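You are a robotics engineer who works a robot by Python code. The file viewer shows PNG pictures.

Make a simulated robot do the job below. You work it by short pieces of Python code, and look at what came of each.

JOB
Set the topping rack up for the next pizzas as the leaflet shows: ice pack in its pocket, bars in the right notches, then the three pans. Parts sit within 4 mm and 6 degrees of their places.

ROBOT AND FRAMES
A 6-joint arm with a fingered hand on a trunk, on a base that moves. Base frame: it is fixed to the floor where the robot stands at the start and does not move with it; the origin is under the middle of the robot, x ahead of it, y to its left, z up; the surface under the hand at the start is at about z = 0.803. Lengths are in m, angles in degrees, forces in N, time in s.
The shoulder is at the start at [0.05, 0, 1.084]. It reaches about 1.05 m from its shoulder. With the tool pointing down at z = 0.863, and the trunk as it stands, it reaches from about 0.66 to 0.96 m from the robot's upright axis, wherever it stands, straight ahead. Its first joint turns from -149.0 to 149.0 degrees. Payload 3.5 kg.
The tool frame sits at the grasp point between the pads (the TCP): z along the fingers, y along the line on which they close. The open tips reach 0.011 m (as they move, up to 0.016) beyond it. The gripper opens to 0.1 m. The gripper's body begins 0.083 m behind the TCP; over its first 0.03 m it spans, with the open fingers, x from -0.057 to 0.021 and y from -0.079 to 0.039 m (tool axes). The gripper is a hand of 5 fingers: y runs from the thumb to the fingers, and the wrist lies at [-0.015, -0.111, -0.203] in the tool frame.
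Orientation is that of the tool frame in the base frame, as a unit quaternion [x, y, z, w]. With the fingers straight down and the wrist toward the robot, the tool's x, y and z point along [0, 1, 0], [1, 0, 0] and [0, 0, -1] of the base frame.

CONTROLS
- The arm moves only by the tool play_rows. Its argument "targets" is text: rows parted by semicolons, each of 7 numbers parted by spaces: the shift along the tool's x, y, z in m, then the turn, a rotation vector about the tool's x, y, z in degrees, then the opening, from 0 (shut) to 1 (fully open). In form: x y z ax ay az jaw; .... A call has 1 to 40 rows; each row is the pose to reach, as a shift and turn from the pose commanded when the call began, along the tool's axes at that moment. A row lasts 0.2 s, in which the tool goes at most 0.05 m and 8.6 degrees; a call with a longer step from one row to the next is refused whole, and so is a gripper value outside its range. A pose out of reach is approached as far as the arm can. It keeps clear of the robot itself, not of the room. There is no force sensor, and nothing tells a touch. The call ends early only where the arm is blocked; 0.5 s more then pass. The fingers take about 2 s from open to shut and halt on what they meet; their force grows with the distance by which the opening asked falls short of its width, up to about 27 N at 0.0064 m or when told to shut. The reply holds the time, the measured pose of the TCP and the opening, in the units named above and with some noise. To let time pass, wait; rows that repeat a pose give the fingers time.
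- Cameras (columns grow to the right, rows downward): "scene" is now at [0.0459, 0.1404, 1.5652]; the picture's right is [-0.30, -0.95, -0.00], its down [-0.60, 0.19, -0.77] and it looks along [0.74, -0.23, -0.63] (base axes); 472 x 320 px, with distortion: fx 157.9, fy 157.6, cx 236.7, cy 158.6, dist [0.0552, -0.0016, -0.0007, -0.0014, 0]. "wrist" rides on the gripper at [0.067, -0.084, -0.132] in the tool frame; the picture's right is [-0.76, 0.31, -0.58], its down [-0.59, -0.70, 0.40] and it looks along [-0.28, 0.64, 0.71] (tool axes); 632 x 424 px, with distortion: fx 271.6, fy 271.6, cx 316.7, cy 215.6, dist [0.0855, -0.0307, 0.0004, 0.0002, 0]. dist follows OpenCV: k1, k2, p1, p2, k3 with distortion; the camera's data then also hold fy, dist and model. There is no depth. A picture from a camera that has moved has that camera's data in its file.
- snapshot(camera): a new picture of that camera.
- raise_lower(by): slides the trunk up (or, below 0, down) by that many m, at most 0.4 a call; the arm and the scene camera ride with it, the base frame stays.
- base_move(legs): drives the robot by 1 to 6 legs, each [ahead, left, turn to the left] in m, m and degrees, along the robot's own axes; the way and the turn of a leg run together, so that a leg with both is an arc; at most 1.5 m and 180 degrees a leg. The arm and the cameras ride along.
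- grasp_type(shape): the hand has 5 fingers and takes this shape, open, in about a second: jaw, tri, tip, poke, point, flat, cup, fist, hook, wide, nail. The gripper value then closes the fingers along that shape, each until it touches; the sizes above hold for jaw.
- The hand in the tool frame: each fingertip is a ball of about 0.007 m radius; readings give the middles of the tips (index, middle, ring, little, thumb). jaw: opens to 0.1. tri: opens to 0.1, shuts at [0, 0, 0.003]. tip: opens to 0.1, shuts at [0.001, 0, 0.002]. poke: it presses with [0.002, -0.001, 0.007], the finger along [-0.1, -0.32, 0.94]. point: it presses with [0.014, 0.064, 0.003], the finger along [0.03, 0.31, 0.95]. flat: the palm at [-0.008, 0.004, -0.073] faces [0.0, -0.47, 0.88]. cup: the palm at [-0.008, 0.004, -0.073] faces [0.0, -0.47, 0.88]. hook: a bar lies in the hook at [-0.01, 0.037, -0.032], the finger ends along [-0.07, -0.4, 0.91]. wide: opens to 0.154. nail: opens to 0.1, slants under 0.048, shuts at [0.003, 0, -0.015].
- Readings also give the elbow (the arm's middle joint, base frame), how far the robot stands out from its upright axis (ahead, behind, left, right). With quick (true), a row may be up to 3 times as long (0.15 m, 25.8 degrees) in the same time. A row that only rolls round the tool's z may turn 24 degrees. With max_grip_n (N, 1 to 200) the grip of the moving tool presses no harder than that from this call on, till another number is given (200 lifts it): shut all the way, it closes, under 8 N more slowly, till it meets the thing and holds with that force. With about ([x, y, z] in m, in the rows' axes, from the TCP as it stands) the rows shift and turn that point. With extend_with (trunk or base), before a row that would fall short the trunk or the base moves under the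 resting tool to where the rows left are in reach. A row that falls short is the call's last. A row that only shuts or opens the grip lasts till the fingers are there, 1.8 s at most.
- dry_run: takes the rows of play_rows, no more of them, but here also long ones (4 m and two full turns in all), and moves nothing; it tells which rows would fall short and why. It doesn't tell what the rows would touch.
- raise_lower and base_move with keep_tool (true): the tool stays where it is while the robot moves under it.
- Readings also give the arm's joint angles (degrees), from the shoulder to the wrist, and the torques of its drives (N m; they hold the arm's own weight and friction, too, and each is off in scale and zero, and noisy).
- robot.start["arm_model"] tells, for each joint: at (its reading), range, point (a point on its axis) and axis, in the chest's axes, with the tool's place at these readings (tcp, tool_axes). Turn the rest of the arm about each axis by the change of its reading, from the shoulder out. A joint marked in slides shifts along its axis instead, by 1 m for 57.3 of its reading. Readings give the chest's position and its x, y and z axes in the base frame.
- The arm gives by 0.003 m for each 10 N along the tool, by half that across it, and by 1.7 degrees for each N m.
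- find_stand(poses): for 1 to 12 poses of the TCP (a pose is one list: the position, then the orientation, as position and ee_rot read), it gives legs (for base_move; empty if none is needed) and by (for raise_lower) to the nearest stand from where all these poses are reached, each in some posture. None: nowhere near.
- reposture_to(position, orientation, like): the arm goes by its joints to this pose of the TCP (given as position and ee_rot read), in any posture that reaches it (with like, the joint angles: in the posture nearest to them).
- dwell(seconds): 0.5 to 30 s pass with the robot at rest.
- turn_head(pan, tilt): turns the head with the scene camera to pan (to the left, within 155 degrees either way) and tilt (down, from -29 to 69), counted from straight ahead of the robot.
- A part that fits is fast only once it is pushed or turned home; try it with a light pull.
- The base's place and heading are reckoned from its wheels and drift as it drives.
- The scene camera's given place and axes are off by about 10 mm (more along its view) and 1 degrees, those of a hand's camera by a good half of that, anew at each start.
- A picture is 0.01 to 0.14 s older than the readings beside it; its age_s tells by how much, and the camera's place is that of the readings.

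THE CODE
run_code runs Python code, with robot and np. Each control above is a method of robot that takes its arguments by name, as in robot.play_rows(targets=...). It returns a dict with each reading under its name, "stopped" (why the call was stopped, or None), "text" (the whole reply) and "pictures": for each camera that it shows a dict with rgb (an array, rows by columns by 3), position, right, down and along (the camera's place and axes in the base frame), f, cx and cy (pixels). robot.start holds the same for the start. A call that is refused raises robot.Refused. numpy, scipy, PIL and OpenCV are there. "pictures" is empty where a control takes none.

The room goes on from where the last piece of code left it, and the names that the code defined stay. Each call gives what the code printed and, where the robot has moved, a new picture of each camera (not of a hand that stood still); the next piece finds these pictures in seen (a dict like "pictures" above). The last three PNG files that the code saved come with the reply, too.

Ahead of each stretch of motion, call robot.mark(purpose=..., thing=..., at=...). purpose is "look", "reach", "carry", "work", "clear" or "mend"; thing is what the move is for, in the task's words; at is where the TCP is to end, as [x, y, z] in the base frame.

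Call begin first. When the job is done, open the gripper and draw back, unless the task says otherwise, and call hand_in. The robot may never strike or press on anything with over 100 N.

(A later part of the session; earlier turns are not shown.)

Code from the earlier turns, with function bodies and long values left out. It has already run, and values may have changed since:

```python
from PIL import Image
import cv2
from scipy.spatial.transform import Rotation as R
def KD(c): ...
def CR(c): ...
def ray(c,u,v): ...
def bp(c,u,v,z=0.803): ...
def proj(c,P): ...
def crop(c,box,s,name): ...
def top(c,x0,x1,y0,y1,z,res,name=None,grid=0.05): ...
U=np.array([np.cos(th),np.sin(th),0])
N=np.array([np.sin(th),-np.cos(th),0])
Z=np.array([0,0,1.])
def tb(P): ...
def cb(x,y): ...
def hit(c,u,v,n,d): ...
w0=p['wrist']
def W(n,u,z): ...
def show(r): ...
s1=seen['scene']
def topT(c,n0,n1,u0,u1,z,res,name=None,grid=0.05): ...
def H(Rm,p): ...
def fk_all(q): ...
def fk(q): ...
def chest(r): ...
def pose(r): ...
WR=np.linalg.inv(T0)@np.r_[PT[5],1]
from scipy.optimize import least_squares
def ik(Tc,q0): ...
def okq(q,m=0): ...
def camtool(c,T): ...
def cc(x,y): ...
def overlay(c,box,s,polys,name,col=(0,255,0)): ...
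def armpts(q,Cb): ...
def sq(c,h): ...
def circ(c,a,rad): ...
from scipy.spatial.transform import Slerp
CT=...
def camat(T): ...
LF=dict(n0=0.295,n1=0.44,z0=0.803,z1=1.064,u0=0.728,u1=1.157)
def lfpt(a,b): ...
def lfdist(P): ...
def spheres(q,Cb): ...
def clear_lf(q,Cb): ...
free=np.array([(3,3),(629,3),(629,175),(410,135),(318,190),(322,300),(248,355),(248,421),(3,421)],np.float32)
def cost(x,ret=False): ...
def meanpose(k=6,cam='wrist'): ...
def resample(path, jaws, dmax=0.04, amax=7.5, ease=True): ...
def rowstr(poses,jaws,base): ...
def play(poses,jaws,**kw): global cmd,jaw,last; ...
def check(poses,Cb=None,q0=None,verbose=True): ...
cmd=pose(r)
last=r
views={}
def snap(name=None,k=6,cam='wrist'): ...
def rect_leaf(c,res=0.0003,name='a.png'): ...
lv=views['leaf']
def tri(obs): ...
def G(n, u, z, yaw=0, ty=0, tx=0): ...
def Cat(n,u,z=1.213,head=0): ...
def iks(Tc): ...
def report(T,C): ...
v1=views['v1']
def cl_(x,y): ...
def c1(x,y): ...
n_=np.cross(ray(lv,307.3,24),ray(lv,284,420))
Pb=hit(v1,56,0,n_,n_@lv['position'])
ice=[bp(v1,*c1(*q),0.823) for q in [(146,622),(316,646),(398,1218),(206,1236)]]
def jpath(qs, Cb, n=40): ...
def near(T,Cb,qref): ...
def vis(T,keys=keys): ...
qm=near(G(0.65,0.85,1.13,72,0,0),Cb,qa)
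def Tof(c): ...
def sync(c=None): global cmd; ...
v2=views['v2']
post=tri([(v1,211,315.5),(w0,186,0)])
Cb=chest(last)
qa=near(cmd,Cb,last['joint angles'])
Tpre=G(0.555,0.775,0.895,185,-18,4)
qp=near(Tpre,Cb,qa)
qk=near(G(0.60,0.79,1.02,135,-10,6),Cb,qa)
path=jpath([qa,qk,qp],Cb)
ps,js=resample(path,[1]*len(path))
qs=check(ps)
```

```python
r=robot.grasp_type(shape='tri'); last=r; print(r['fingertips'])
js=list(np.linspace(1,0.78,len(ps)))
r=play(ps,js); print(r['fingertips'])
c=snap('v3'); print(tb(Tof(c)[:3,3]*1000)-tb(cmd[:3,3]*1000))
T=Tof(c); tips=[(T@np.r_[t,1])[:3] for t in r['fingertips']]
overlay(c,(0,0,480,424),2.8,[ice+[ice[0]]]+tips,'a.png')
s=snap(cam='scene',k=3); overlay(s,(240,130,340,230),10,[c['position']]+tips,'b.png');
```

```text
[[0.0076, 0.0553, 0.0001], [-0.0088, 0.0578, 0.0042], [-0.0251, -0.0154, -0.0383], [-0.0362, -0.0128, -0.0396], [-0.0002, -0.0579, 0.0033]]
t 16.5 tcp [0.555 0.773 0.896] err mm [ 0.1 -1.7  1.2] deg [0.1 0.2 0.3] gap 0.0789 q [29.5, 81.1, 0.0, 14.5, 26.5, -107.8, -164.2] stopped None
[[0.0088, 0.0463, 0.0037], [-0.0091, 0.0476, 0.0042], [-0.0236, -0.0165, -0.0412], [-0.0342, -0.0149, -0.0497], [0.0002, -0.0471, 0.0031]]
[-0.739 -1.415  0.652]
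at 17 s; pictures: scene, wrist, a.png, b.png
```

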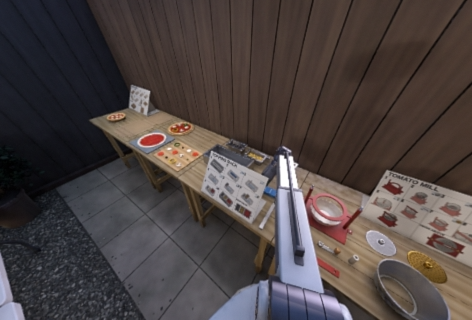

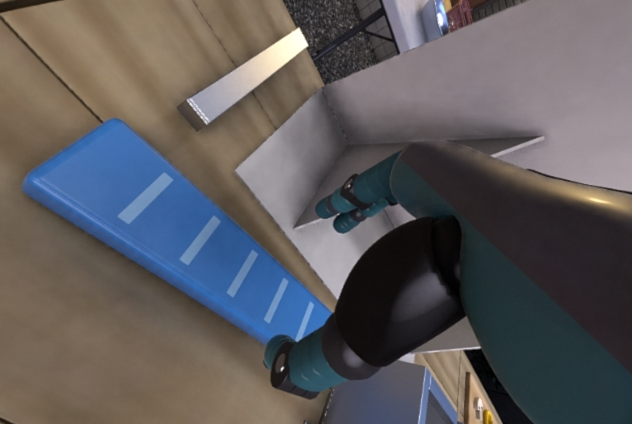

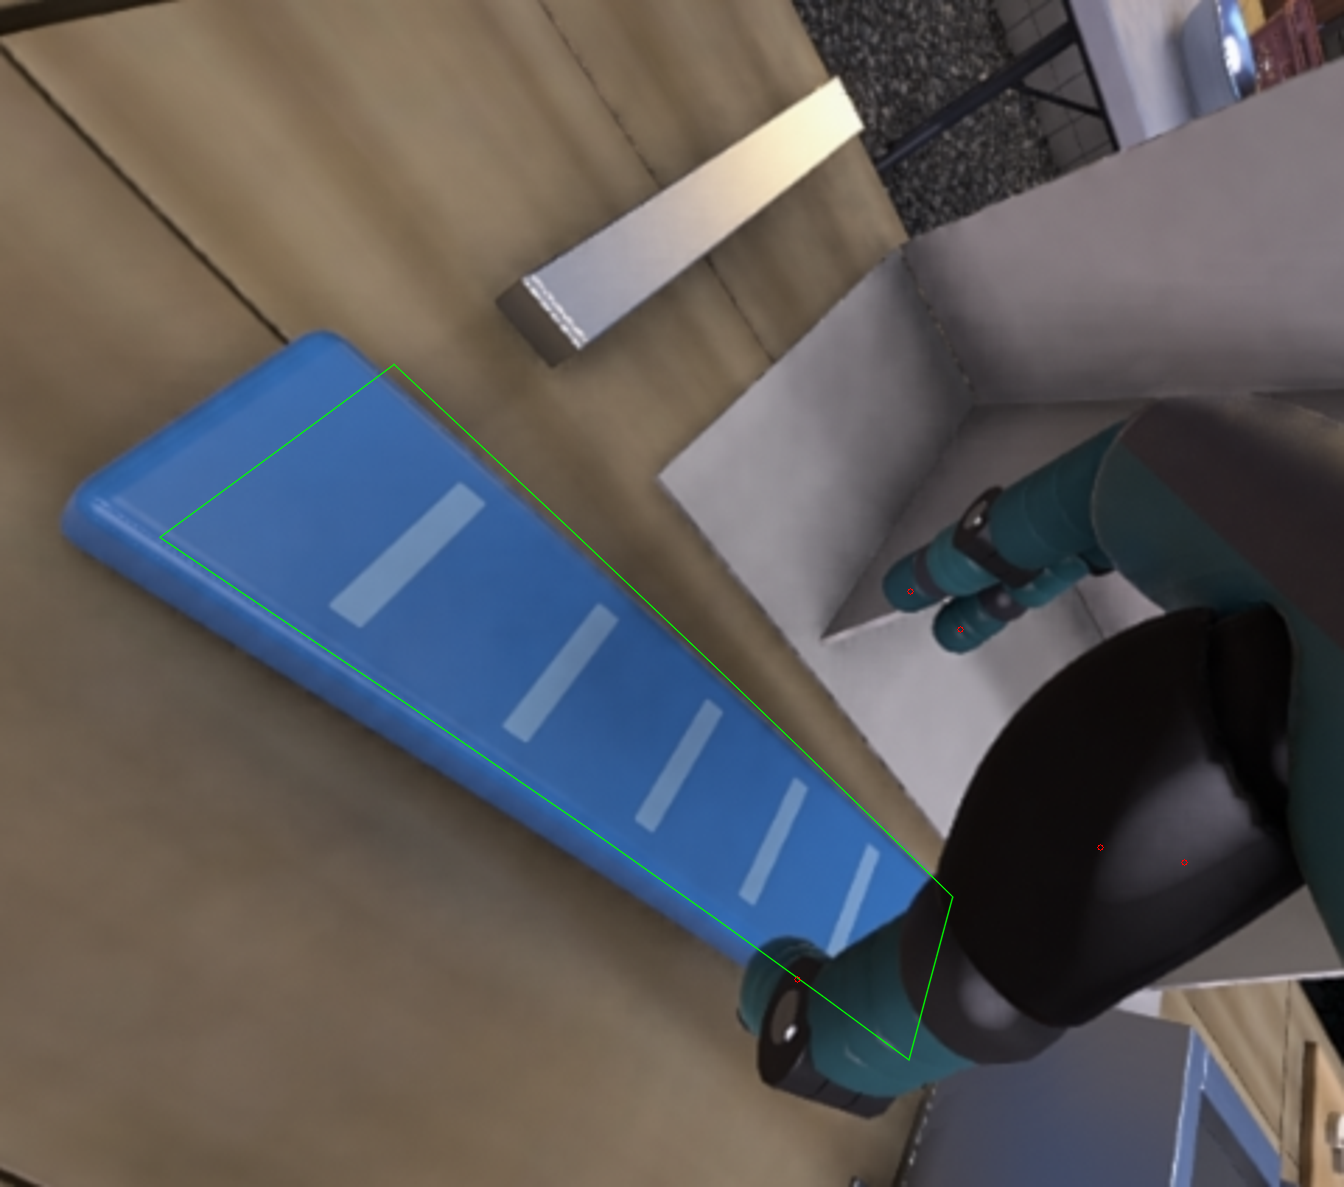

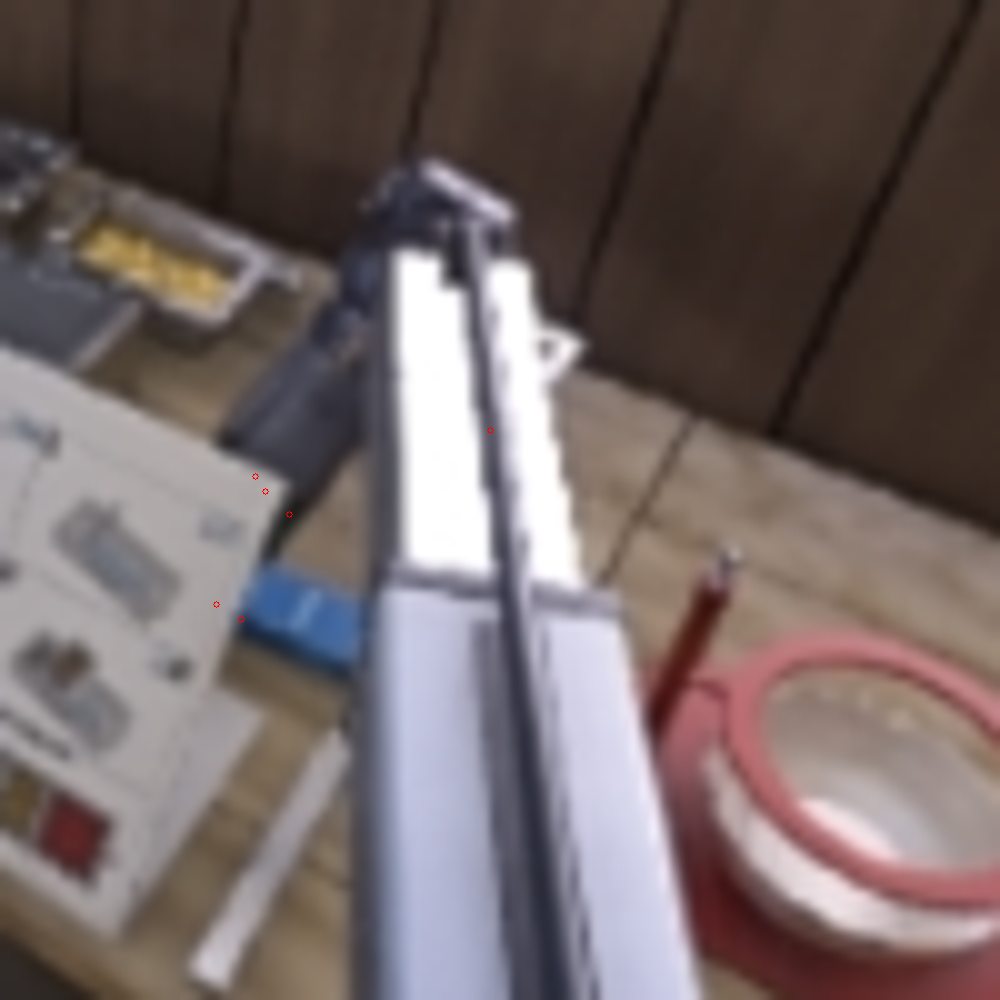

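```python
v3=views['v3']
def tiles(items,name,h=12,s=10,cols=6):
    # items: (view, u, v, label) ; tile centre is marked by edge ticks
    ims=[]
    for c,u,v,lab in items:
        M=np.array([[1/s,0,u-h+0.5/s],[0,1/s,v-h+0.5/s]])
        im=cv2.warpAffine(c['rgb'],M,(2*h*s,2*h*s),flags=cv2.INTER_CUBIC|cv2.WARP_INVERSE_MAP)
        lo,hi=np.percentile(im,[0.5,99.5]); im=np.clip((im-lo)*255/max(hi-lo,40),0,255).astype('u1')
        m=h*s
        for a,b in [((m-14,m),(m-5,m)),((m+5,m),(m+14,m)),((m,m-14),(m,m-5)),((m,m+5),(m,m+14))]: cv2.line(im,a,b,(255,0,0),1)
        cv2.putText(im,lab,(3,13),0,0.45,(0,255,0),1); im[-1]=255; im[:,-1]=255; ims.append(im)
    while len(ims)%cols: ims.append(ims[0]*0)
    Image.fromarray(np.vstack([np.hstack(ims[i:i+cols]) for i in range(0,len(ims),cols)])).save(name)
def c2(x,y): return (40+x/3.5-0.5,y/3.5-0.5)
def c3(x,y): return (x/2.8-0.5,y/2.8-0.5)
def c1b(x,y): return (x/5-0.5,y/5-0.5)
OB={
's1a':dict(v1=c1(185,712),v2=c2(108,1088)),'s1b':dict(v1=c1(304,724),v2=c2(252,1093),),
's2a':dict(v1=c1(196,806),v2=c2(53,1229),v3=c3(799,783)),'s2b':dict(v1=c1(318,817),v2=c2(208,1225),v3=c3(747,901)),
's3a':dict(v1=c1(209,907),v3=c3(713,704)),'s3b':dict(v1=c1(331,912),v2=c2(160,1376),v3=c3(644,826)),
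's4a':dict(v1=c1(221,1011),v3=c3(607,610)),'s4b':dict(v1=c1(346,1010),v3=c3(514,734)),
's5a':dict(v1=c1(235,1118),v3=c3(474,492)),'s5b':dict(v1=c1(360,1113),v3=c3(345,616)),
'plateR':dict(v1=c1b(498,1054),v3=c3(657,479)),'plateL':dict(v1=c1b(560,146),v2=c2(324,442)),
'supR':dict(v1=c1b(470,827),v3=c3(822,638)),'supL':dict(v1=c1b(515,277),v2=c2(214,567)),
'barA':dict(v1=c1b(502,1160),v3=c3(579,349)),'barB':dict(v1=c1b(502,1223),v3=c3(522,279)),
'seam':dict(v1=c1b(136,1038),v3=c3(773,360)),
'screw':dict(v1=c1(409,607),v2=c2(470,903)),
'rFR':dict(v1=c1(180,342),v2=c2(247,719),v3=c3(1194,1026)),'rBR':dict(v1=c1(690,520),v2=c2(762,878)),
'rBRb':dict(v1=c1(617,647),v2=c2(680,931)),'rFRb':dict(v1=c1(152,518),v2=c2(233,812)),
'rFL':dict(v2=c2(580,113),leaf=cl_(88,60)),
'kBL':dict(v1=c1(888,180),v2=c2(1052,513),leaf=cl_(455,292)),'kFL':dict(v1=c1(728,103),v2=c2(931,442),leaf=cl_(372,228)),'kFR':dict(v1=c1(770,340),v2=c2(908,656),leaf=cl_(360,541)),
'yBL':dict(v1=c1(902,447),v2=c2(1000,760),leaf=cl_(413,630)),'yBR':dict(v1=c1(953,720),v2=c2(985,1063),leaf=cl_(396,891)),'yFL':dict(v1=c1(721,380),v2=c2(848,694)),'yFR':dict(v1=c1(761,670),v2=c2(794,1017)),
'rdFL':dict(v1=c1(765,777),v2=c2(753,1166)),'rdBL':dict(v1=c1(1058,848),leaf=cl_(424,982)),'rdBR':dict(v1=c1(1116,1168),leaf=cl_(404,1226)),
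'pkFL':dict(v1=c1(325,38),v2=c2(611,368)),'pkBL':dict(v1=c1(458,101),v2=c2(708,420)),
}
del OB['rFL']
def corr(c,x):
    c=dict(c); Rm=R.from_matrix(CR(c)).as_matrix(); c['position']=np.array(c['position'])+Rm@x[:3]
    c['right'],c['down'],c['along']=(Rm@R.from_rotvec(x[3:6]).as_matrix()).T; return c
def ba(OB,tipsobs=[],verbose=True):
    names=list(OB); P0=np.array([tri([(views[v],*uv) for v,uv in OB[k].items()])[0] for k in names])
    vs=sorted({v for k in OB for v in OB[k]})
    def f(x):
        hx=x[:6]*[1e-3,1e-3,1e-3,1e-3,1e-3,1e-3]; P=x[6:].reshape(-1,3)*1e-3+P0; res=[]
        for v in vs:
            c=corr(views[v],hx); ii=[i for i,k in enumerate(names) if v in OB[k]]
            res.append(((proj(c,P[ii])-np.array([OB[names[i]][v] for i in ii]))/0.4).ravel())
        for v,t,uv in tipsobs:
            T=Tof(views[v]); res.append((proj(corr(views[v],hx),(T@np.r_[t,1])[:3])[0]-uv)/1.0)
        res.append(x[:3]/5); res.append(x[3:6]/10)
        return np.concatenate(res)
    s=least_squares(f,np.zeros(6+3*len(names)),loss='soft_l1'); hx=s.x[:6]*1e-3; P=s.x[6:].reshape(-1,3)*1e-3+P0
    cov=np.linalg.inv(s.jac.T@s.jac); print('hand-eye mm,mrad',s.x[:6].round(2),'sd',np.sqrt(np.diag(cov))[:6].round(2),'rms',np.sqrt(np.mean(s.fun**2)).round(2))
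    if verbose:
        for k,p_ in zip(names,P): print(k,(tb(p_*10)/10).round(4),{v:np.round(proj(corr(views[v],hx),p_)[0]-uv,1).tolist() for v,uv in OB[k].items()})
    return hx,dict(zip(names,P))
hx,PP=ba(OB)
```

```text
hand-eye mm,mrad [ -0.4    1.64   4.82  -4.69   1.68 -10.63] sd [2.36 1.29 2.37 2.01 2.44 1.64] rms 0.5
s1a [0.5297 0.8509 0.8248] {'v1': [-0.4, -0.1], 'v2': [0.2, 0.2]}
s1b [0.5664 0.8551 0.8265] {'v1': [-0.3, -0.1], 'v2': [0.1, 0.1]}
s2a [0.534  0.8112 0.8247] {'v1': [-0.0, 0.2], 'v2': [0.2, -0.1], 'v3': [0.1, -0.2]}
s2b [0.5708 0.8155 0.8256] {'v1': [-0.3, -0.3], 'v2': [0.2, 0.1], 'v3': [-0.0, -0.1]}
s3a [0.5384 0.7708 0.8251] {'v1': [-0.0, 0.0], 'v3': [0.0, 0.0]}
s3b [0.5751 0.7755 0.8253] {'v1': [0.1, -0.2], 'v2': [-0.2, 0.0], 'v3': [-0.1, 0.1]}
s4a [0.5425 0.731  0.8247] {'v1': [0.0, 0.0], 'v3': [0.0, 0.0]}
s4b [0.5794 0.7353 0.8252] {'v1': [0.0, 0.0], 'v3': [0.0, 0.0]}
s5a [0.547  0.6912 0.8257] {'v1': [0.0, 0.1], 'v3': [0.0, 0.0]}
s5b [0.5835 0.6954 0.8248] {'v1': [0.0, 0.0], 'v3': [0.0, 0.0]}
plateR [0.4864 0.721  0.8003] {'v1': [-0.0, -0.0], 'v3': [-0.0, -0.0]}
plateL [0.4859 1.1423 0.8005] {'v1': [-0.3, -0.2], 'v2': [0.2, 0.3]}
supR [0.4746 0.8026 0.8033] {'v1': [0.0, -0.0], 'v3': [-0.0, -0.0]}
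supL [0.4756 1.0576 0.802 ] {'v1': [0.4, 0.3], 'v2': [-0.2, -0.3]}
barA [0.4895 0.6795 0.8136] {'v1': [-0.0, -0.1], 'v3': [-0.0, -0.0]}
barB [0.4906 0.6593 0.8143] {'v1': [-0.1, -0.4], 'v3': [-0.1, -0.0]}
seam [0.4079 0.719  0.7991] {'v1': [0.0, 0.5], 'v3': [0.2, 0.1]}
screw [0.6104 0.9435 0.8046] {'v1': [0.1, 0.0], 'v2': [-0.1, -0.1]}
rFR [0.5213 0.9548 0.8943] {'v1': [0.0, -0.3], 'v2': [-0.1, 0.1], 'v3': [-0.1, 0.0]}
rBR [0.7038 0.9563 0.8912] {'v1': [0.2, 0.0], 'v2': [-0.1, -0.1]}
rBRb [0.7029 0.9571 0.7999] {'v1': [0.4, 0.0], 'v2': [-0.2, -0.1]}
rFRb [0.521  0.9576 0.8003] {'v1': [0.2, 0.1], 'v2': [-0.1, -0.1]}
kBL [0.878  1.3115 0.8634] {'v1': [0.4, 0.5], 'v2': [-0.4, -0.8], 'leaf': [0.1, 0.0]}
kFL [0.7734 1.3033 0.863 ] {'v1': [-0.2, -0.0], 'v2': [-0.2, 0.7], 'leaf': [0.6, -0.2]}
kFR [0.7745 1.1259 0.8655] {'v1': [0.1, 0.1], 'v2': [-0.2, -0.0], 'leaf': [0.2, -0.1]}
yBL [0.8443 1.0846 0.8666] {'v1': [-0.3, 0.5], 'v2': [0.1, -0.4], 'leaf': [0.1, 0.1]}
yBR [0.8474 0.911  0.864 ] {'v1': [0.4, -0.1], 'v2': [-0.1, -0.0], 'leaf': [-0.1, 0.0]}
yFL [0.7433 1.0859 0.8625] {'v1': [-0.3, -0.0], 'v2': [0.2, 0.1]}
yFR [0.7433 0.9112 0.8614] {'v1': [-0.1, -0.0], 'v2': [0.0, 0.0]}
rdFL [0.736  0.8497 0.8633] {'v1': [-0.4, -0.0], 'v2': [0.2, 0.1]}
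rdBL [0.8966 0.844  0.8649] {'v1': [-0.1, 0.1], 'leaf': [0.1, -0.1]}
rdBR [0.8916 0.6683 0.8634] {'v1': [0.0, -0.0], 'leaf': [-0.0, 0.0]}
pkFL [0.5838 1.2679 0.8153] {'v1': [0.0, 0.0], 'v2': [-0.0, -0.0]}
pkBL [0.6436 1.2719 0.8135] {'v1': [-0.2, -0.1], 'v2': [0.2, 0.1]}
at 17 s; pictures: none, as the robot has not moved
```

```python
def sph(c,P,rad):
    d=P-c['position']; return circ(P,d,rad)
def tipcircles(c,craw,tips,rad=0.007):
    T=Tof(craw); return [sph(c,(T@np.r_[t,1])[:3],rad) for t in tips]
def boxedges(T,L,Wd,Ht):
    # T at centre of the top face; x long, y wide, z up
    c=[(T@[a*L/2,b*Wd/2,z,1])[:3] for z in (0,-Ht) for a,b in [(1,1),(1,-1),(-1,-1),(-1,1)]]
    return [c[:4]+[c[0]],c[4:]+[c[4]]]+[[c[i],c[i+4]] for i in range(4)]
def F(n,u,z,ang=0):
    # object frame: x along +u turned by ang (toward -n), z up
    x=np.cos(np.radians(ang))*U-np.sin(np.radians(ang))*N; return H(np.stack([x,np.cross(Z,x),Z],1),W(n,u,z))
k3=corr(v3,hx); tips3=last['fingertips']
ang=np.degrees(np.arctan2(0.0172,0.1597)); print(ang)
ICE=F(0.5567,0.7732,0.8248,ang)
overlay(k3,(0,90,400,424),3.4,boxedges(ICE,0.24,0.054,0.024)+tipcircles(k3,v3,[tips3[i] for i in (0,1,4)]),'a.png')
k2=corr(v2,hx); k1=corr(v1,hx)
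overlay(k1,(110,110,200,260),7,boxedges(ICE,0.24,0.054,0.024),'b.png')
overlay(k1,(240,160,420,410),5,tipcircles(k1,v1,robot.start['fingertips']),'c.png');
```

```text
6.147171286969198
at 17 s; pictures: a.png, b.png, c.png
```

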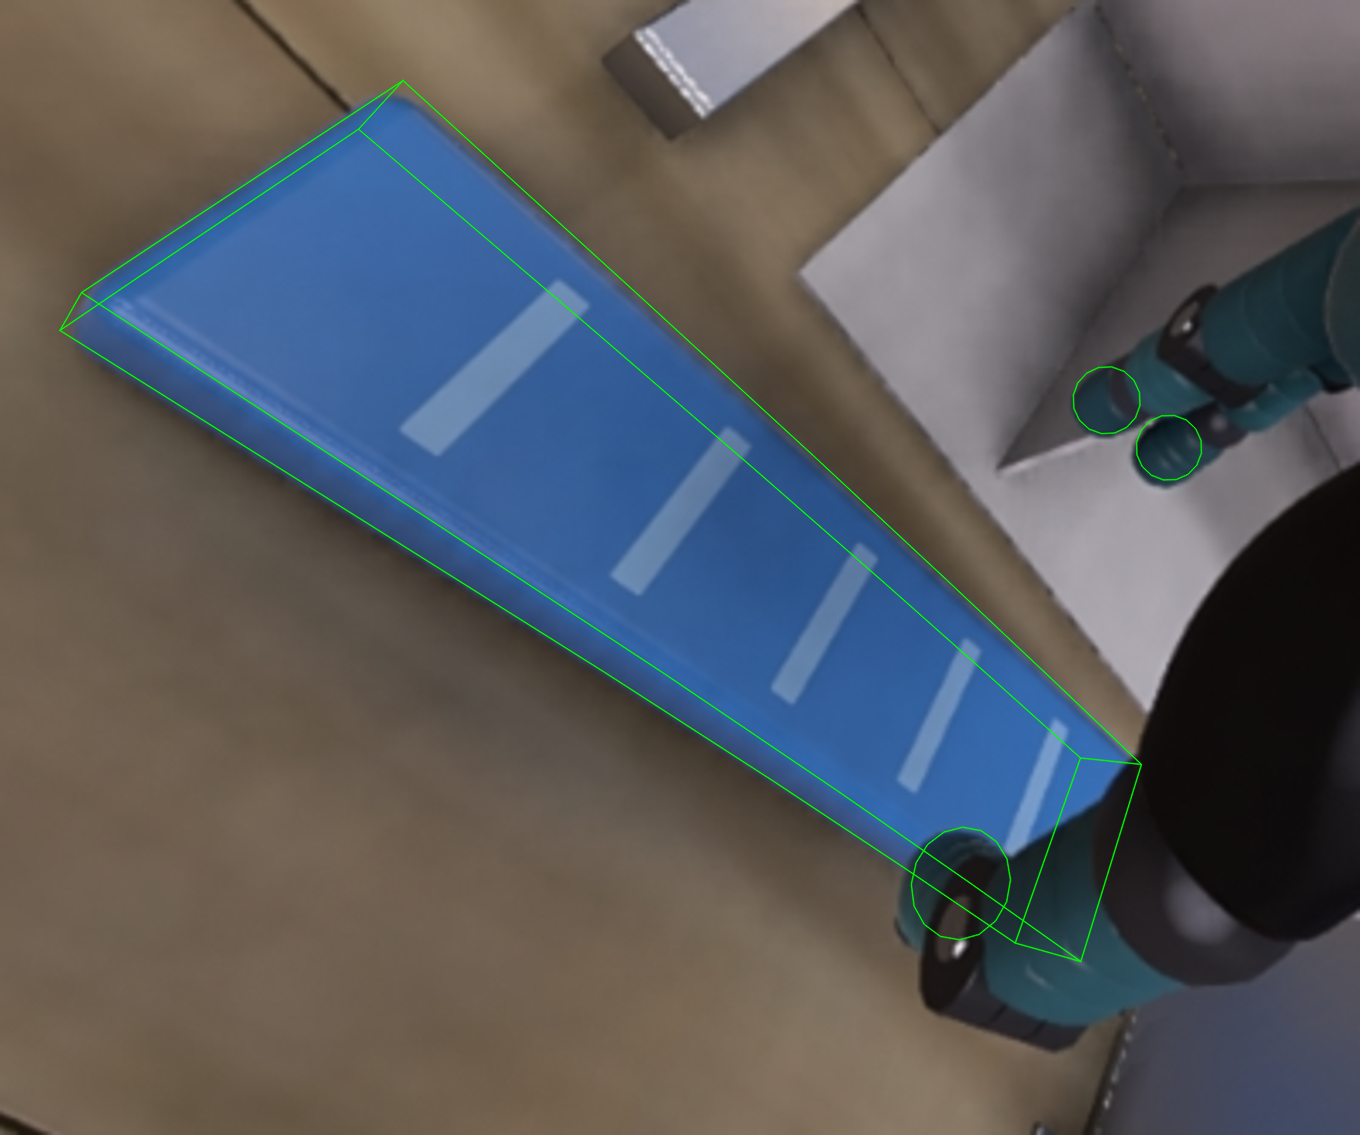

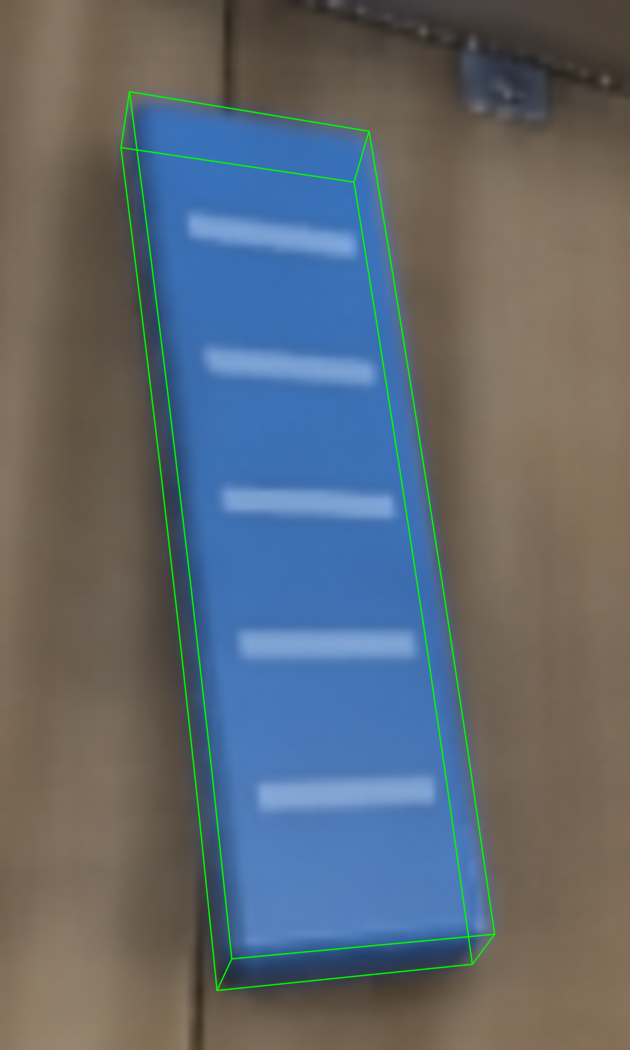

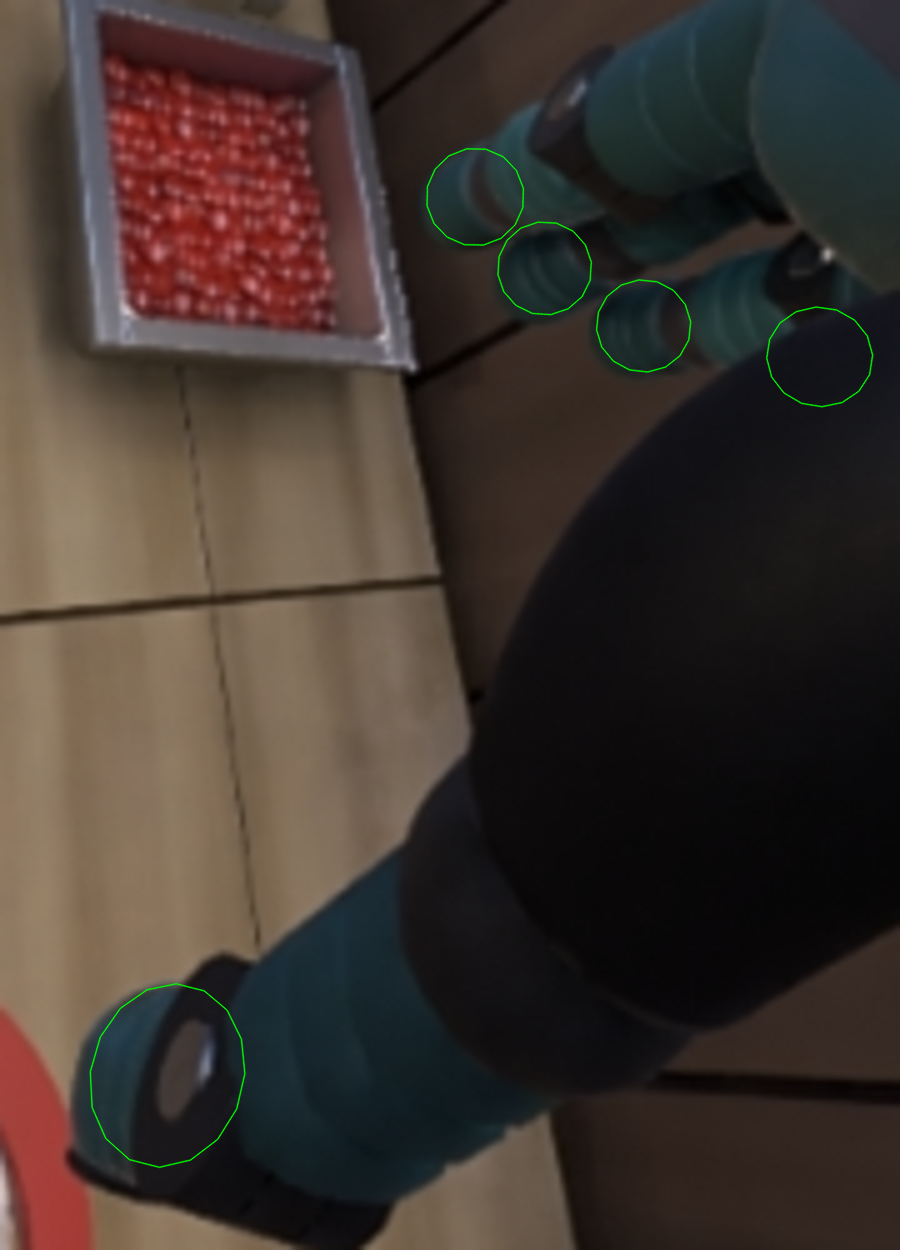

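```python
LF.update(n0=0.297,z0=0.80,u0=0.721,u1=1.143,n1=0.445,z1=1.063)
Tg=G(0.5568,0.772,0.8185,186.1,-18,2)
q=near(Tg,Cb,last['joint angles']); print(q.round(1),clear_lf(q,Cb))
for yaw in (0,180):
  for n in (-0.034,-0.01):
    print(yaw,n,[(round(u,2),report(G(0.612,1.152,0.825,yaw,-18,2),Cat(n,u))[0]) for u in np.arange(1.2,1.85,0.07)])
print(report(G(0.612,1.152,0.825,0,-18,2),Cat(-0.02,1.62)))
for px in [(20,225),(5,300),(20,310),(45,190),(100,165)]: print(px,tb(bp(s1,*px,0)))
for px in [(260,274),(203,227),(196,222),(156,192)]: print('foot',px,tb(bp(s1,*px,0)))
crop(s1,(0,100,240,320),5,'a.png')
```

```text
[  29.8   75.2    0.    16.    25.6 -104.6 -167.8] 0.031092149589922666
0 -0.034 [(np.float64(1.2), np.float64(0.022)), (np.float64(1.27), np.float64(0.032)), (np.float64(1.34), np.float64(0.039)), (np.float64(1.41), np.float64(0.039)), (np.float64(1.48), np.float64(0.039)), (np.float64(1.55), np.float64(0.04)), (np.float64(1.62), np.float64(0.04)), (np.float64(1.69), np.float64(0.041)), (np.float64(1.76), -1), (np.float64(1.83), -1)]
0 -0.01 [(np.float64(1.2), np.float64(0.023)), (np.float64(1.27), np.float64(0.032)), (np.float64(1.34), np.float64(0.04)), (np.float64(1.41), np.float64(0.039)), (np.float64(1.48), np.float64(0.039)), (np.float64(1.55), np.float64(0.04)), (np.float64(1.62), np.float64(0.04)), (np.float64(1.69), np.float64(0.041)), (np.float64(1.76), np.float64(0.042)), (np.float64(1.83), -1)]
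180 -0.034 [(np.float64(1.2), np.float64(-0.013)), (np.float64(1.27), -1), (np.float64(1.34), -1), (np.float64(1.41), -1), (np.float64(1.48), -1), (np.float64(1.55), -1), (np.float64(1.62), -1), (np.float64(1.69), -1), (np.float64(1.76), -1), (np.float64(1.83), -1)]
180 -0.01 [(np.float64(1.2), np.float64(-0.01)), (np.float64(1.27), -1), (np.float64(1.34), -1), (np.float64(1.41), -1), (np.float64(1.48), -1), (np.float64(1.55), -1), (np.float64(1.62), -1), (np.float64(1.69), -1), (np.float64(1.76), -1), (np.float64(1.83), -1)]
(np.float64(0.04), array([  97.,   75.,    0.,   13., -161.,   39.,  121.]))
(20, 225) [-0.699  2.923  0.   ]
(5, 300) [-0.877  2.151  0.   ]
(20, 310) [-0.829  1.979  0.   ]
(45, 190) [-0.432  3.351  0.   ]
(100, 165) [0.159 3.363 0.   ]
foot (260, 274) [0.373 0.622 0.   ]
foot (203, 227) [0.371 1.336 0.   ]
foot (196, 222) [0.365 1.442 0.   ]
foot (156, 192) [0.347 2.19  0.   ]
at 17 s; pictures: a.png
```

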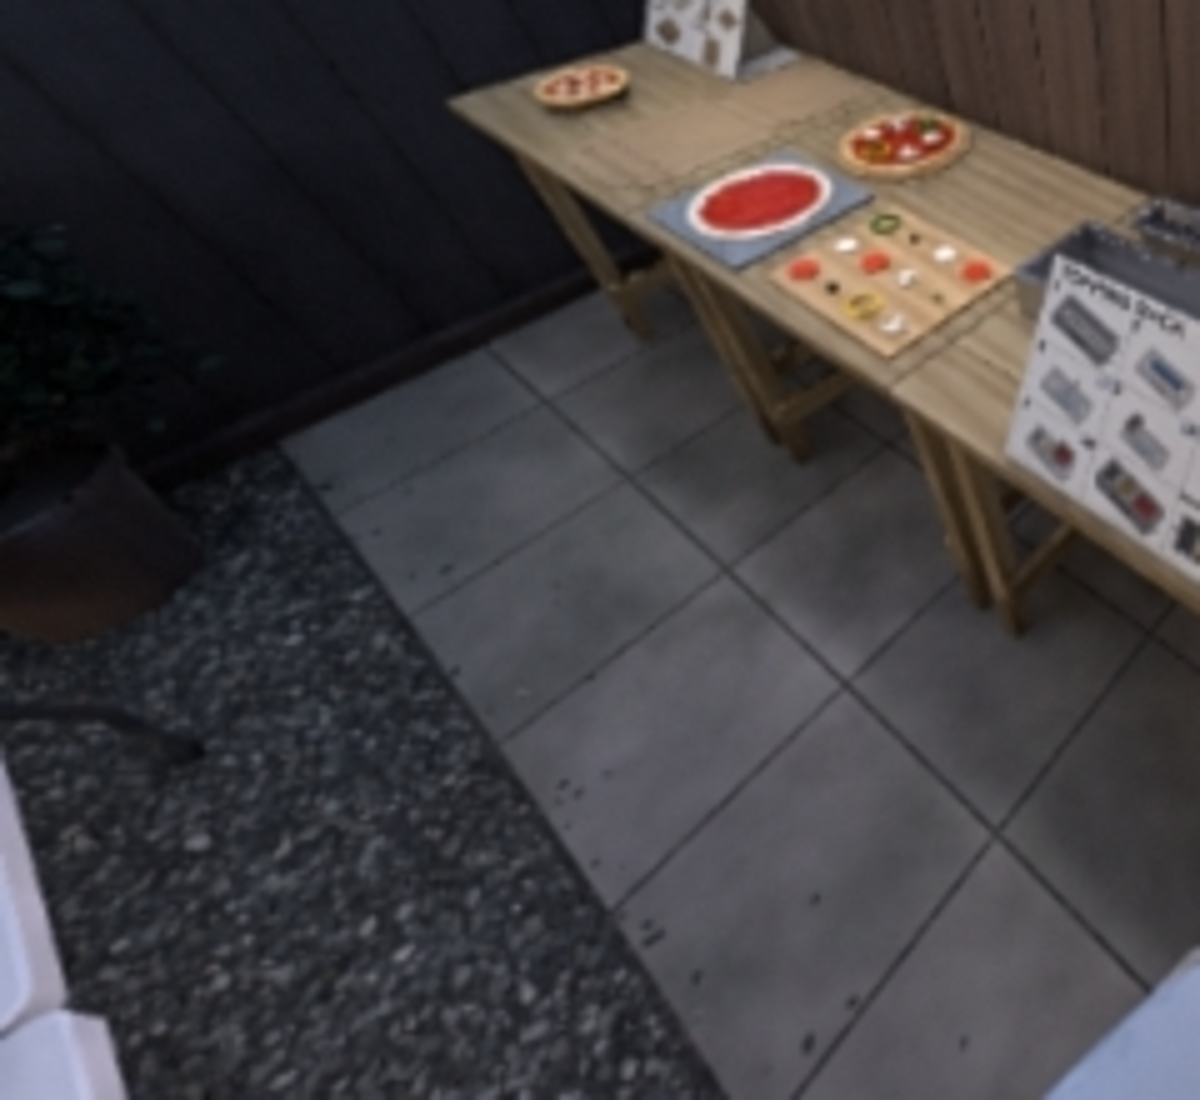

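```python
def lin(*Ts,n=12):
    out=[Ts[0]]
    for A,B in zip(Ts[:-1],Ts[1:]):
        sl=Slerp([0,1],R.from_matrix([A[:3,:3],B[:3,:3]]))
        out+=[H(sl(t).as_matrix(),A[:3,3]+(B[:3,3]-A[:3,3])*t) for t in np.linspace(0,1,n+1)[1:]]
    return out
def up(T,dz=0,dn=0,du=0): T=T.copy(); T[:3,3]+=W(dn,du,dz); return T
sync(v3)
path=lin(cmd,up(Tg,0.03),Tg)
ps,js=resample(path,[0.78]*len(path),dmax=0.025); check(ps)
r=play(ps+[Tg],js+[0.0])
print(r['fingertips'])
c=snap('ice_grip'); k=corr(c,hx); print(tb(Tof(c)[:3,3]*1000))
overlay(k,(0,0,480,424),2.8,boxedges(ICE,0.24,0.052,0.024)+tipcircles(k,c,[r['fingertips'][i] for i in (0,1,4)]),'a.png');
```

```text
sync mm [-0.7 -1.4  0.7] deg 0.59
rows 5 min leaflet clear 0.031 at 4 qmin [  29.6   75.2    0.    14.8   25.6 -107.6 -167.8] qmax [  29.8   80.2    0.    16.    26.3 -104.6 -164.9] max step [0.1 1.5 0.  0.4 0.2 1.3 1. ]
t 21.8 tcp [0.557 0.769 0.831] err mm [ 0.2 -2.6 12.9] deg [ 0.8 -1.8 -0.7] gap 0.0028 q [29.9, 76.1, 0.0, 15.5, 25.7, -103.7, -167.7] stopped None
[[0.0062, -0.0072, -0.0043], [-0.0115, -0.0146, -0.0049], [-0.0229, -0.0192, -0.0491], [-0.0327, -0.0165, -0.059], [-0.0119, -0.0227, 0.0001]]
[557.233 770.711 829.876]
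at 22 s; pictures: scene, wrist, a.png
```

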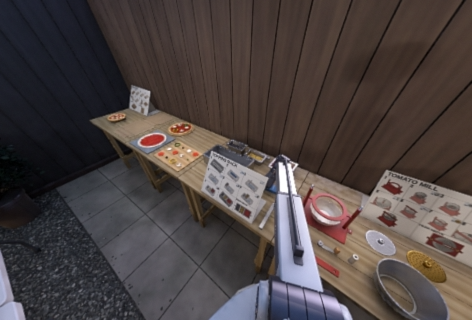

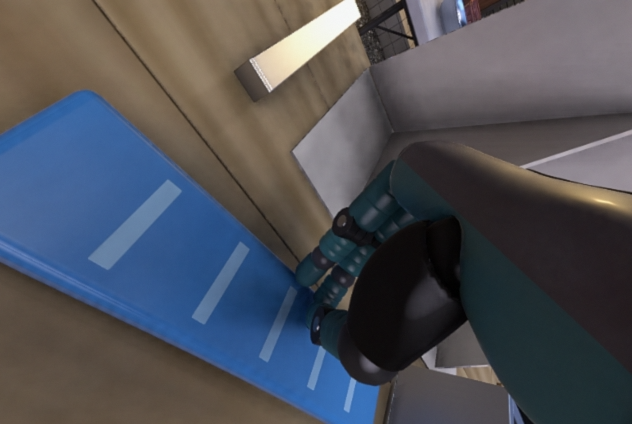

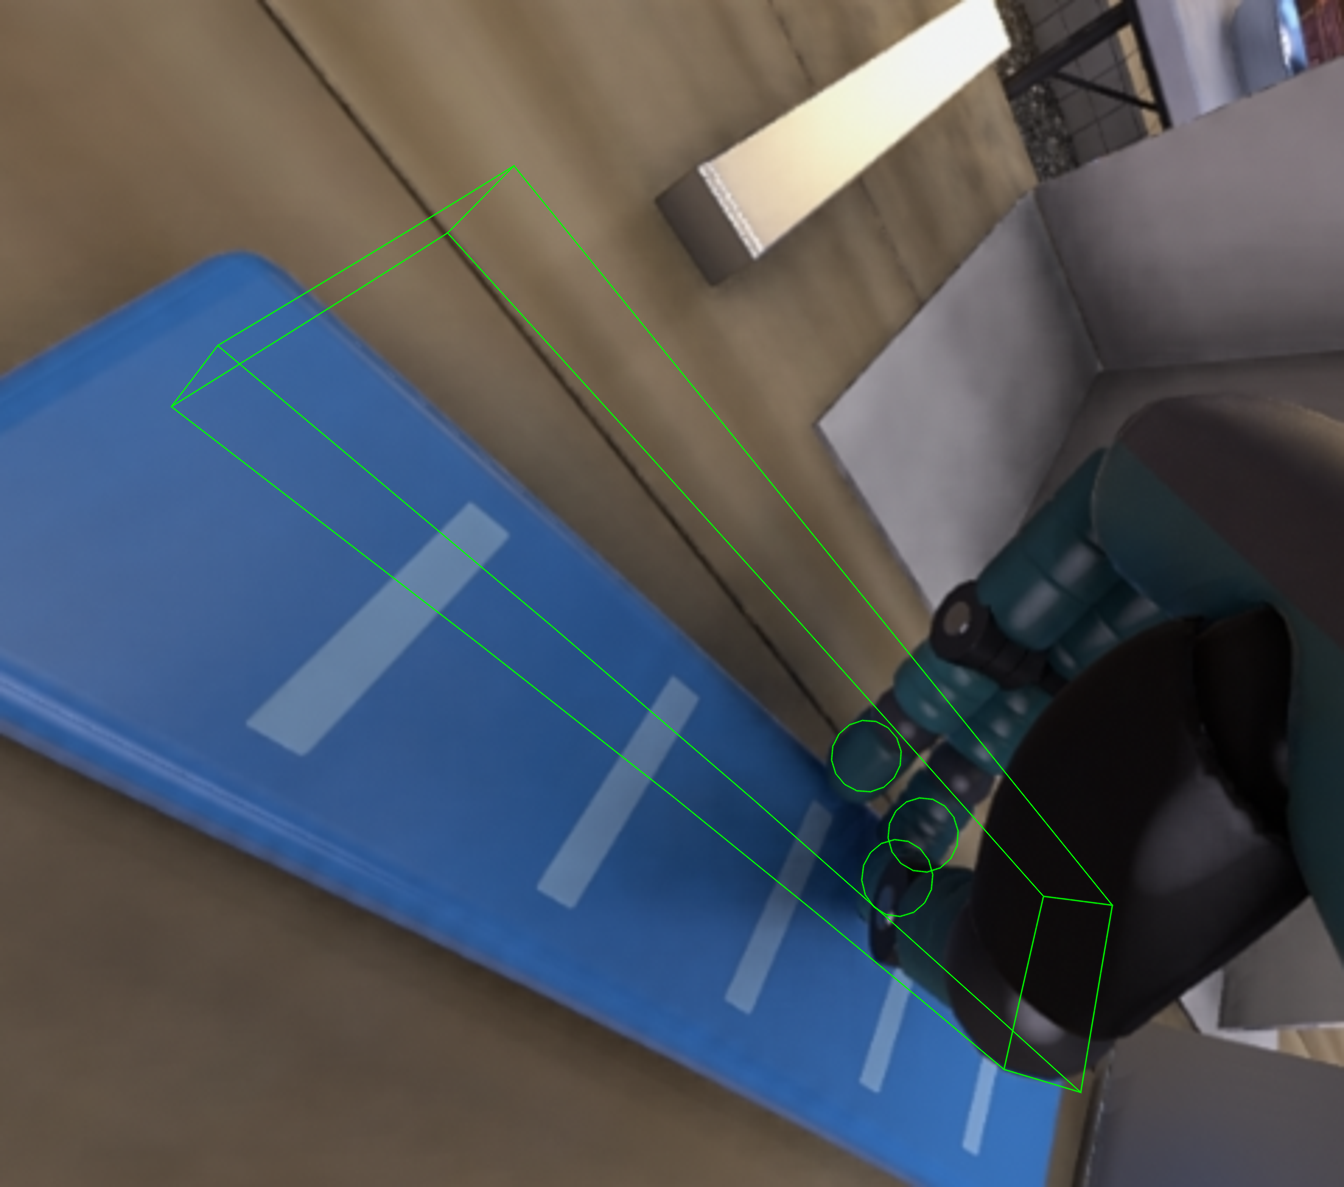

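```python
def stripe_corners():
    return {(i,a,b):np.array([(2-i)*0.04+a*0.003,b*0.0185,0]) for i in range(5) for a in (1,-1) for b in (1,-1)}
def fitpose(k,obs,T0_,free_=(0,1,2,5),ret=False):
    # obs: list of (local xyz, (u,v))
    L=np.array([o[0] for o in obs]); uv=np.array([o[1] for o in obs]); free_=list(free_)
    def mk(x):
        y=np.zeros(6); y[free_]=x; return T0_@H(R.from_rotvec(y[3:]).as_matrix(),y[:3])
    def f(x):
        T=mk(x); return (proj(k,L@T[:3,:3].T+T[:3,3])-uv).ravel()
    s=least_squares(f,np.zeros(len(free_)),x_scale=0.01); return mk(s.x),np.sqrt(np.mean(s.fun**2))
def desc(T):
    x=T[:3,0]; return 'n,u,z %s ang %.2f zaxis(n,u) %s'%((tb(T[:3,3]*10)/10).round(4),np.degrees(np.arctan2(-x@N,x@U)),np.degrees([T[:3,2]@N,T[:3,2]@U]).round(1))
SC=stripe_corners()
# local y = z cross x = -n (toward the robot); stripe 4 is the right-most
obs=[(SC[4,-1,1],c3(471,502)),(SC[4,1,1],c3(509,536)),(SC[4,-1,-1],c3(246,723)),(SC[4,1,-1],c3(302,756)),
(SC[3,-1,1],c3(674,675)),(SC[3,1,1],c3(699,697)),(SC[3,-1,-1],c3(537,888)),(SC[3,1,-1],c3(572,909)),
(SC[2,-1,1],c3(815,800)),(SC[2,-1,-1],c3(724,1000)),(SC[2,1,-1],c3(749,1015)),(SC[1,-1,-1],c3(860,1082)),(SC[1,1,-1],c3(878,1093)),(SC[0,-1,-1],c3(962,1147)),(SC[0,1,-1],c3(977,1156))]
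for fr in [(0,1,2,5),range(6)]:
    T,e=fitpose(k,obs,ICE,fr); print(desc(T),e)
ICE2,_=fitpose(k,obs,ICE)
Th=Tof(c); print([ (tb((Th@np.r_[t,1])[:3]*10)/10).round(4) for t in r['fingertips']]); print(r['joint torques']); print(r['text'])
overlay(k,(0,0,480,424),2.8,boxedges(ICE2,0.24,0.052,0.024),'a.png');
```

```text
n,u,z [0.5935 0.7696 0.825 ] ang 7.50 zaxis(n,u) [0. 0.] 0.43651758612645825
n,u,z [0.5935 0.7696 0.8248] ang 7.46 zaxis(n,u) [-0.2 -0.2] 0.4052302897030616
[array([0.5649, 0.7641, 0.8324]), array([0.5704, 0.7812, 0.8391]), array([0.5724, 0.778 , 0.8848]), array([0.5684, 0.7838, 0.8971]), array([0.5786, 0.7839, 0.835 ])]
[-2.68, -1.12, -0.67, 2.82, -1.34, 1.45, 0.24]
time: 21.8
position: [0.9498, 0.0033, 0.8314]
ee_rot: [-0.349, 0.922, 0.026, 0.163]
finger_gap: 0.0028
shape: tri
fingertips: [[0.0062, -0.0072, -0.0043], [-0.0115, -0.0146, -0.0049], [-0.0229, -0.0192, -0.0491], [-0.0327, -0.0165, -0.059], [-0.0119, -0.0227, 0.0001]]
joint angles: [29.9, 76.1, 0.0, 15.5, 25.7, -103.7, -167.7]
joint torques: [-2.68, -1.12, -0.67, 2.82, -1.34, 1.45, 0.24]
elbow: [0.8966, -0.0556, 1.0536]
joints allow a turn about the tool's z of: [160.0, 0.0]
trunk travel left (down, up): [-0.709, 0.001]
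robot x, y, heading: [0.2979, 0.2573, 0.2]
stands out: [0.735, 0.311, 0.31, 0.424]
chest position: [0.2951, 0.2587, 1.2133]
chest axes: [[1.0, -0.0007, 0.0031], [0.0007, 1.0, -0.0006], [-0.0031, 0.0006, 1.0]]
head pan, tilt: [-17.4, 39.4]
at 22 s; pictures: a.png
```

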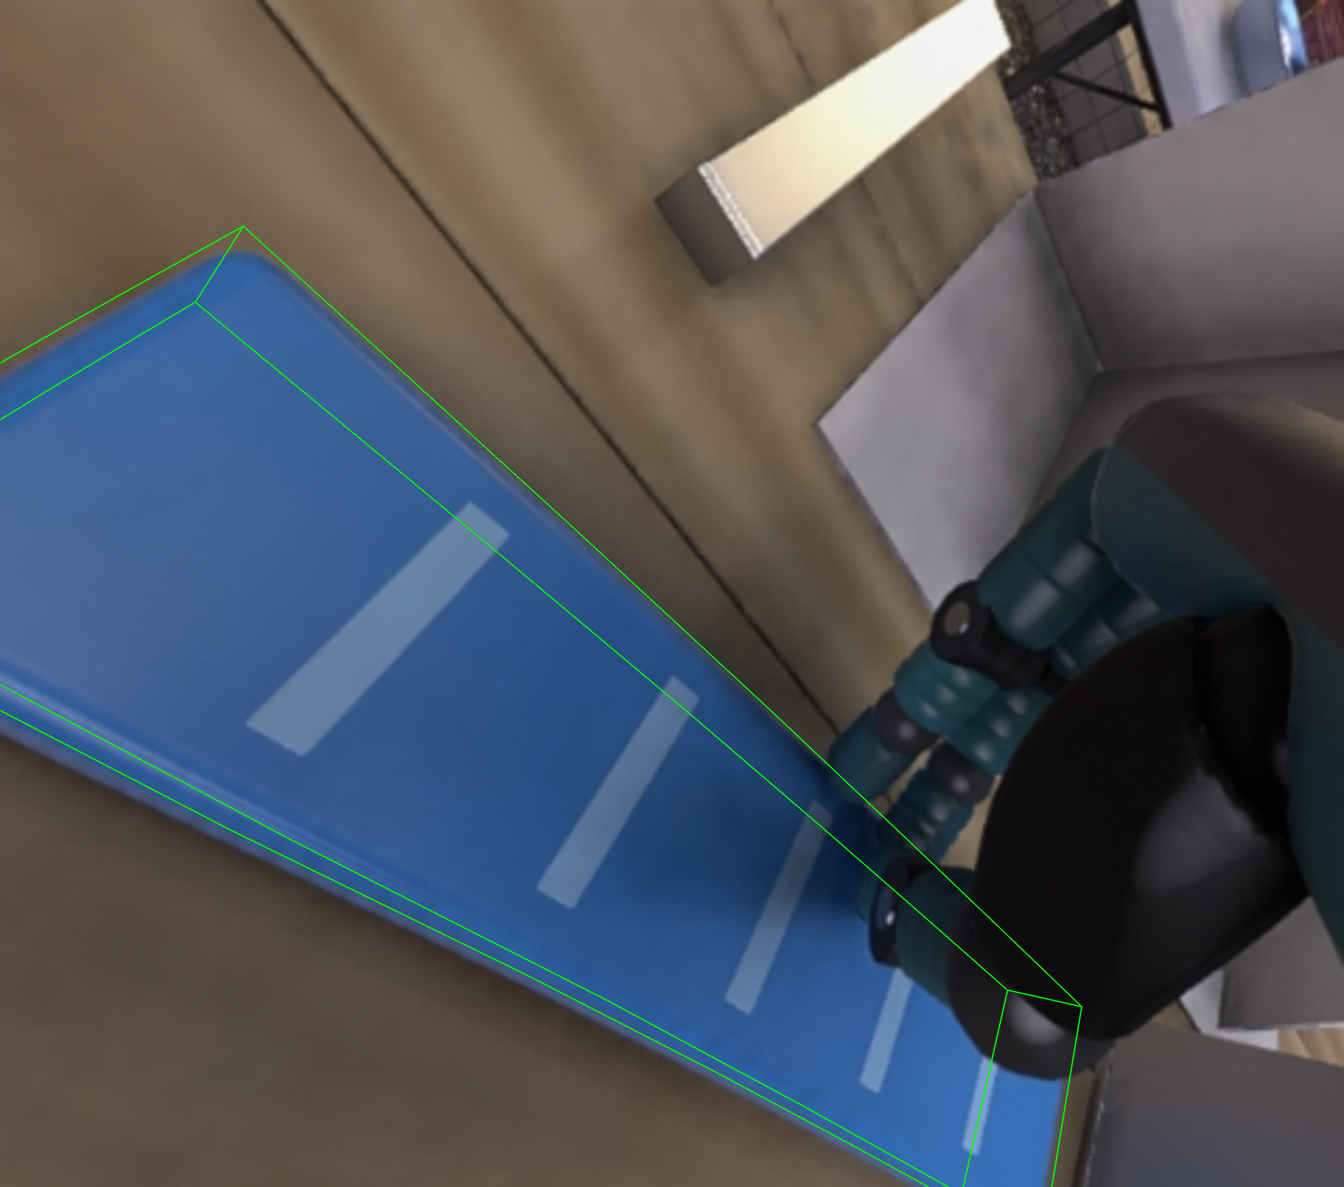

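```python
print(robot.dry_run(targets='0 0 0 0 0 0 0')['text'])
for ty in (-10,-12,-14,-16):
  for tx in (0,2,4):
    T=G(0.5935,0.7696,0.816,187.5,ty,tx); q=near(T,Cb,last['joint angles'])
    print(ty,tx,q.round(1),round(clear_lf(q,Cb),3),'place',[report(G(0.612,1.152,0.823,0,ty,tx),Cat(-0.03,u))[0] for u in (1.4,1.5,1.6)])
for nm in ['plateR','supR','barA']: print(nm,proj(k,PP[nm])[0],'seen',{'plateR':c3(818,425),'supR':None,'barA':c3(757,257)}[nm])
```

```text
every row is in reach
fingertips at the last pose, as now bent (base frame): [[0.952, -0.006, 0.821], [0.968, 0.0, 0.826], [0.968, -0.004, 0.873], [0.971, 0.002, 0.885], [0.975, -0.005, 0.824]]
-10 0 [  29.    76.     0.    18.7   19.3 -109.1 -165.1] 0.025 place [np.float64(0.018), np.float64(0.023), np.float64(0.024)]
-10 2 [  28.9   76.1    0.    18.3   18.8 -107.2 -165.1] 0.025 place [np.float64(0.019), np.float64(0.026), np.float64(0.028)]
-10 4 [  28.8   76.3    0.    17.9   18.4 -105.4 -165.1] 0.024 place [np.float64(0.021), np.float64(0.029), np.float64(0.032)]
-12 0 [  29.5   75.9    0.    18.6   20.7 -108.8 -166.3] 0.03 place [np.float64(0.024), np.float64(0.026), np.float64(0.027)]
-12 2 [  29.4   76.     0.    18.2   20.2 -106.9 -166.3] 0.029 place [np.float64(0.026), np.float64(0.03), np.float64(0.03)]
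-12 4 [  29.3   76.2    0.    17.7   19.8 -105.  -166.3] 0.028 place [np.float64(0.027), np.float64(0.034), np.float64(0.034)]
-14 0 [  30.    75.8    0.    18.5   22.  -108.5 -167.5] 0.034 place [np.float64(0.029), np.float64(0.029), np.float64(0.03)]
-14 2 [  29.9   75.9    0.    18.1   21.6 -106.6 -167.5] 0.033 place [np.float64(0.032), np.float64(0.033), np.float64(0.033)]
-14 4 [  29.8   76.     0.    17.6   21.2 -104.7 -167.5] 0.033 place [np.float64(0.034), np.float64(0.037), np.float64(0.037)]
-16 0 [  30.5   75.7    0.    18.5   23.4 -108.2 -168.7] 0.038 place [np.float64(0.032), np.float64(0.032), np.float64(0.033)]
-16 2 [  30.4   75.8    0.    18.    23.  -106.3 -168.7] 0.038 place [np.float64(0.036), np.float64(0.036), np.float64(0.037)]
-16 4 [  30.3   75.9    0.    17.6   22.7 -104.4 -168.7] 0.037 place [np.float64(0.04), np.float64(0.04), np.float64(0.041)]
plateR [291.93652692 149.84903499] seen (291.64285714285717, 151.2857142857143)
supR [348.37621192 219.79433205] seen None
barA [269.45909814  89.33691907] seen (269.8571428571429, 91.28571428571429)
at 22 s; pictures: scene, wrist
```

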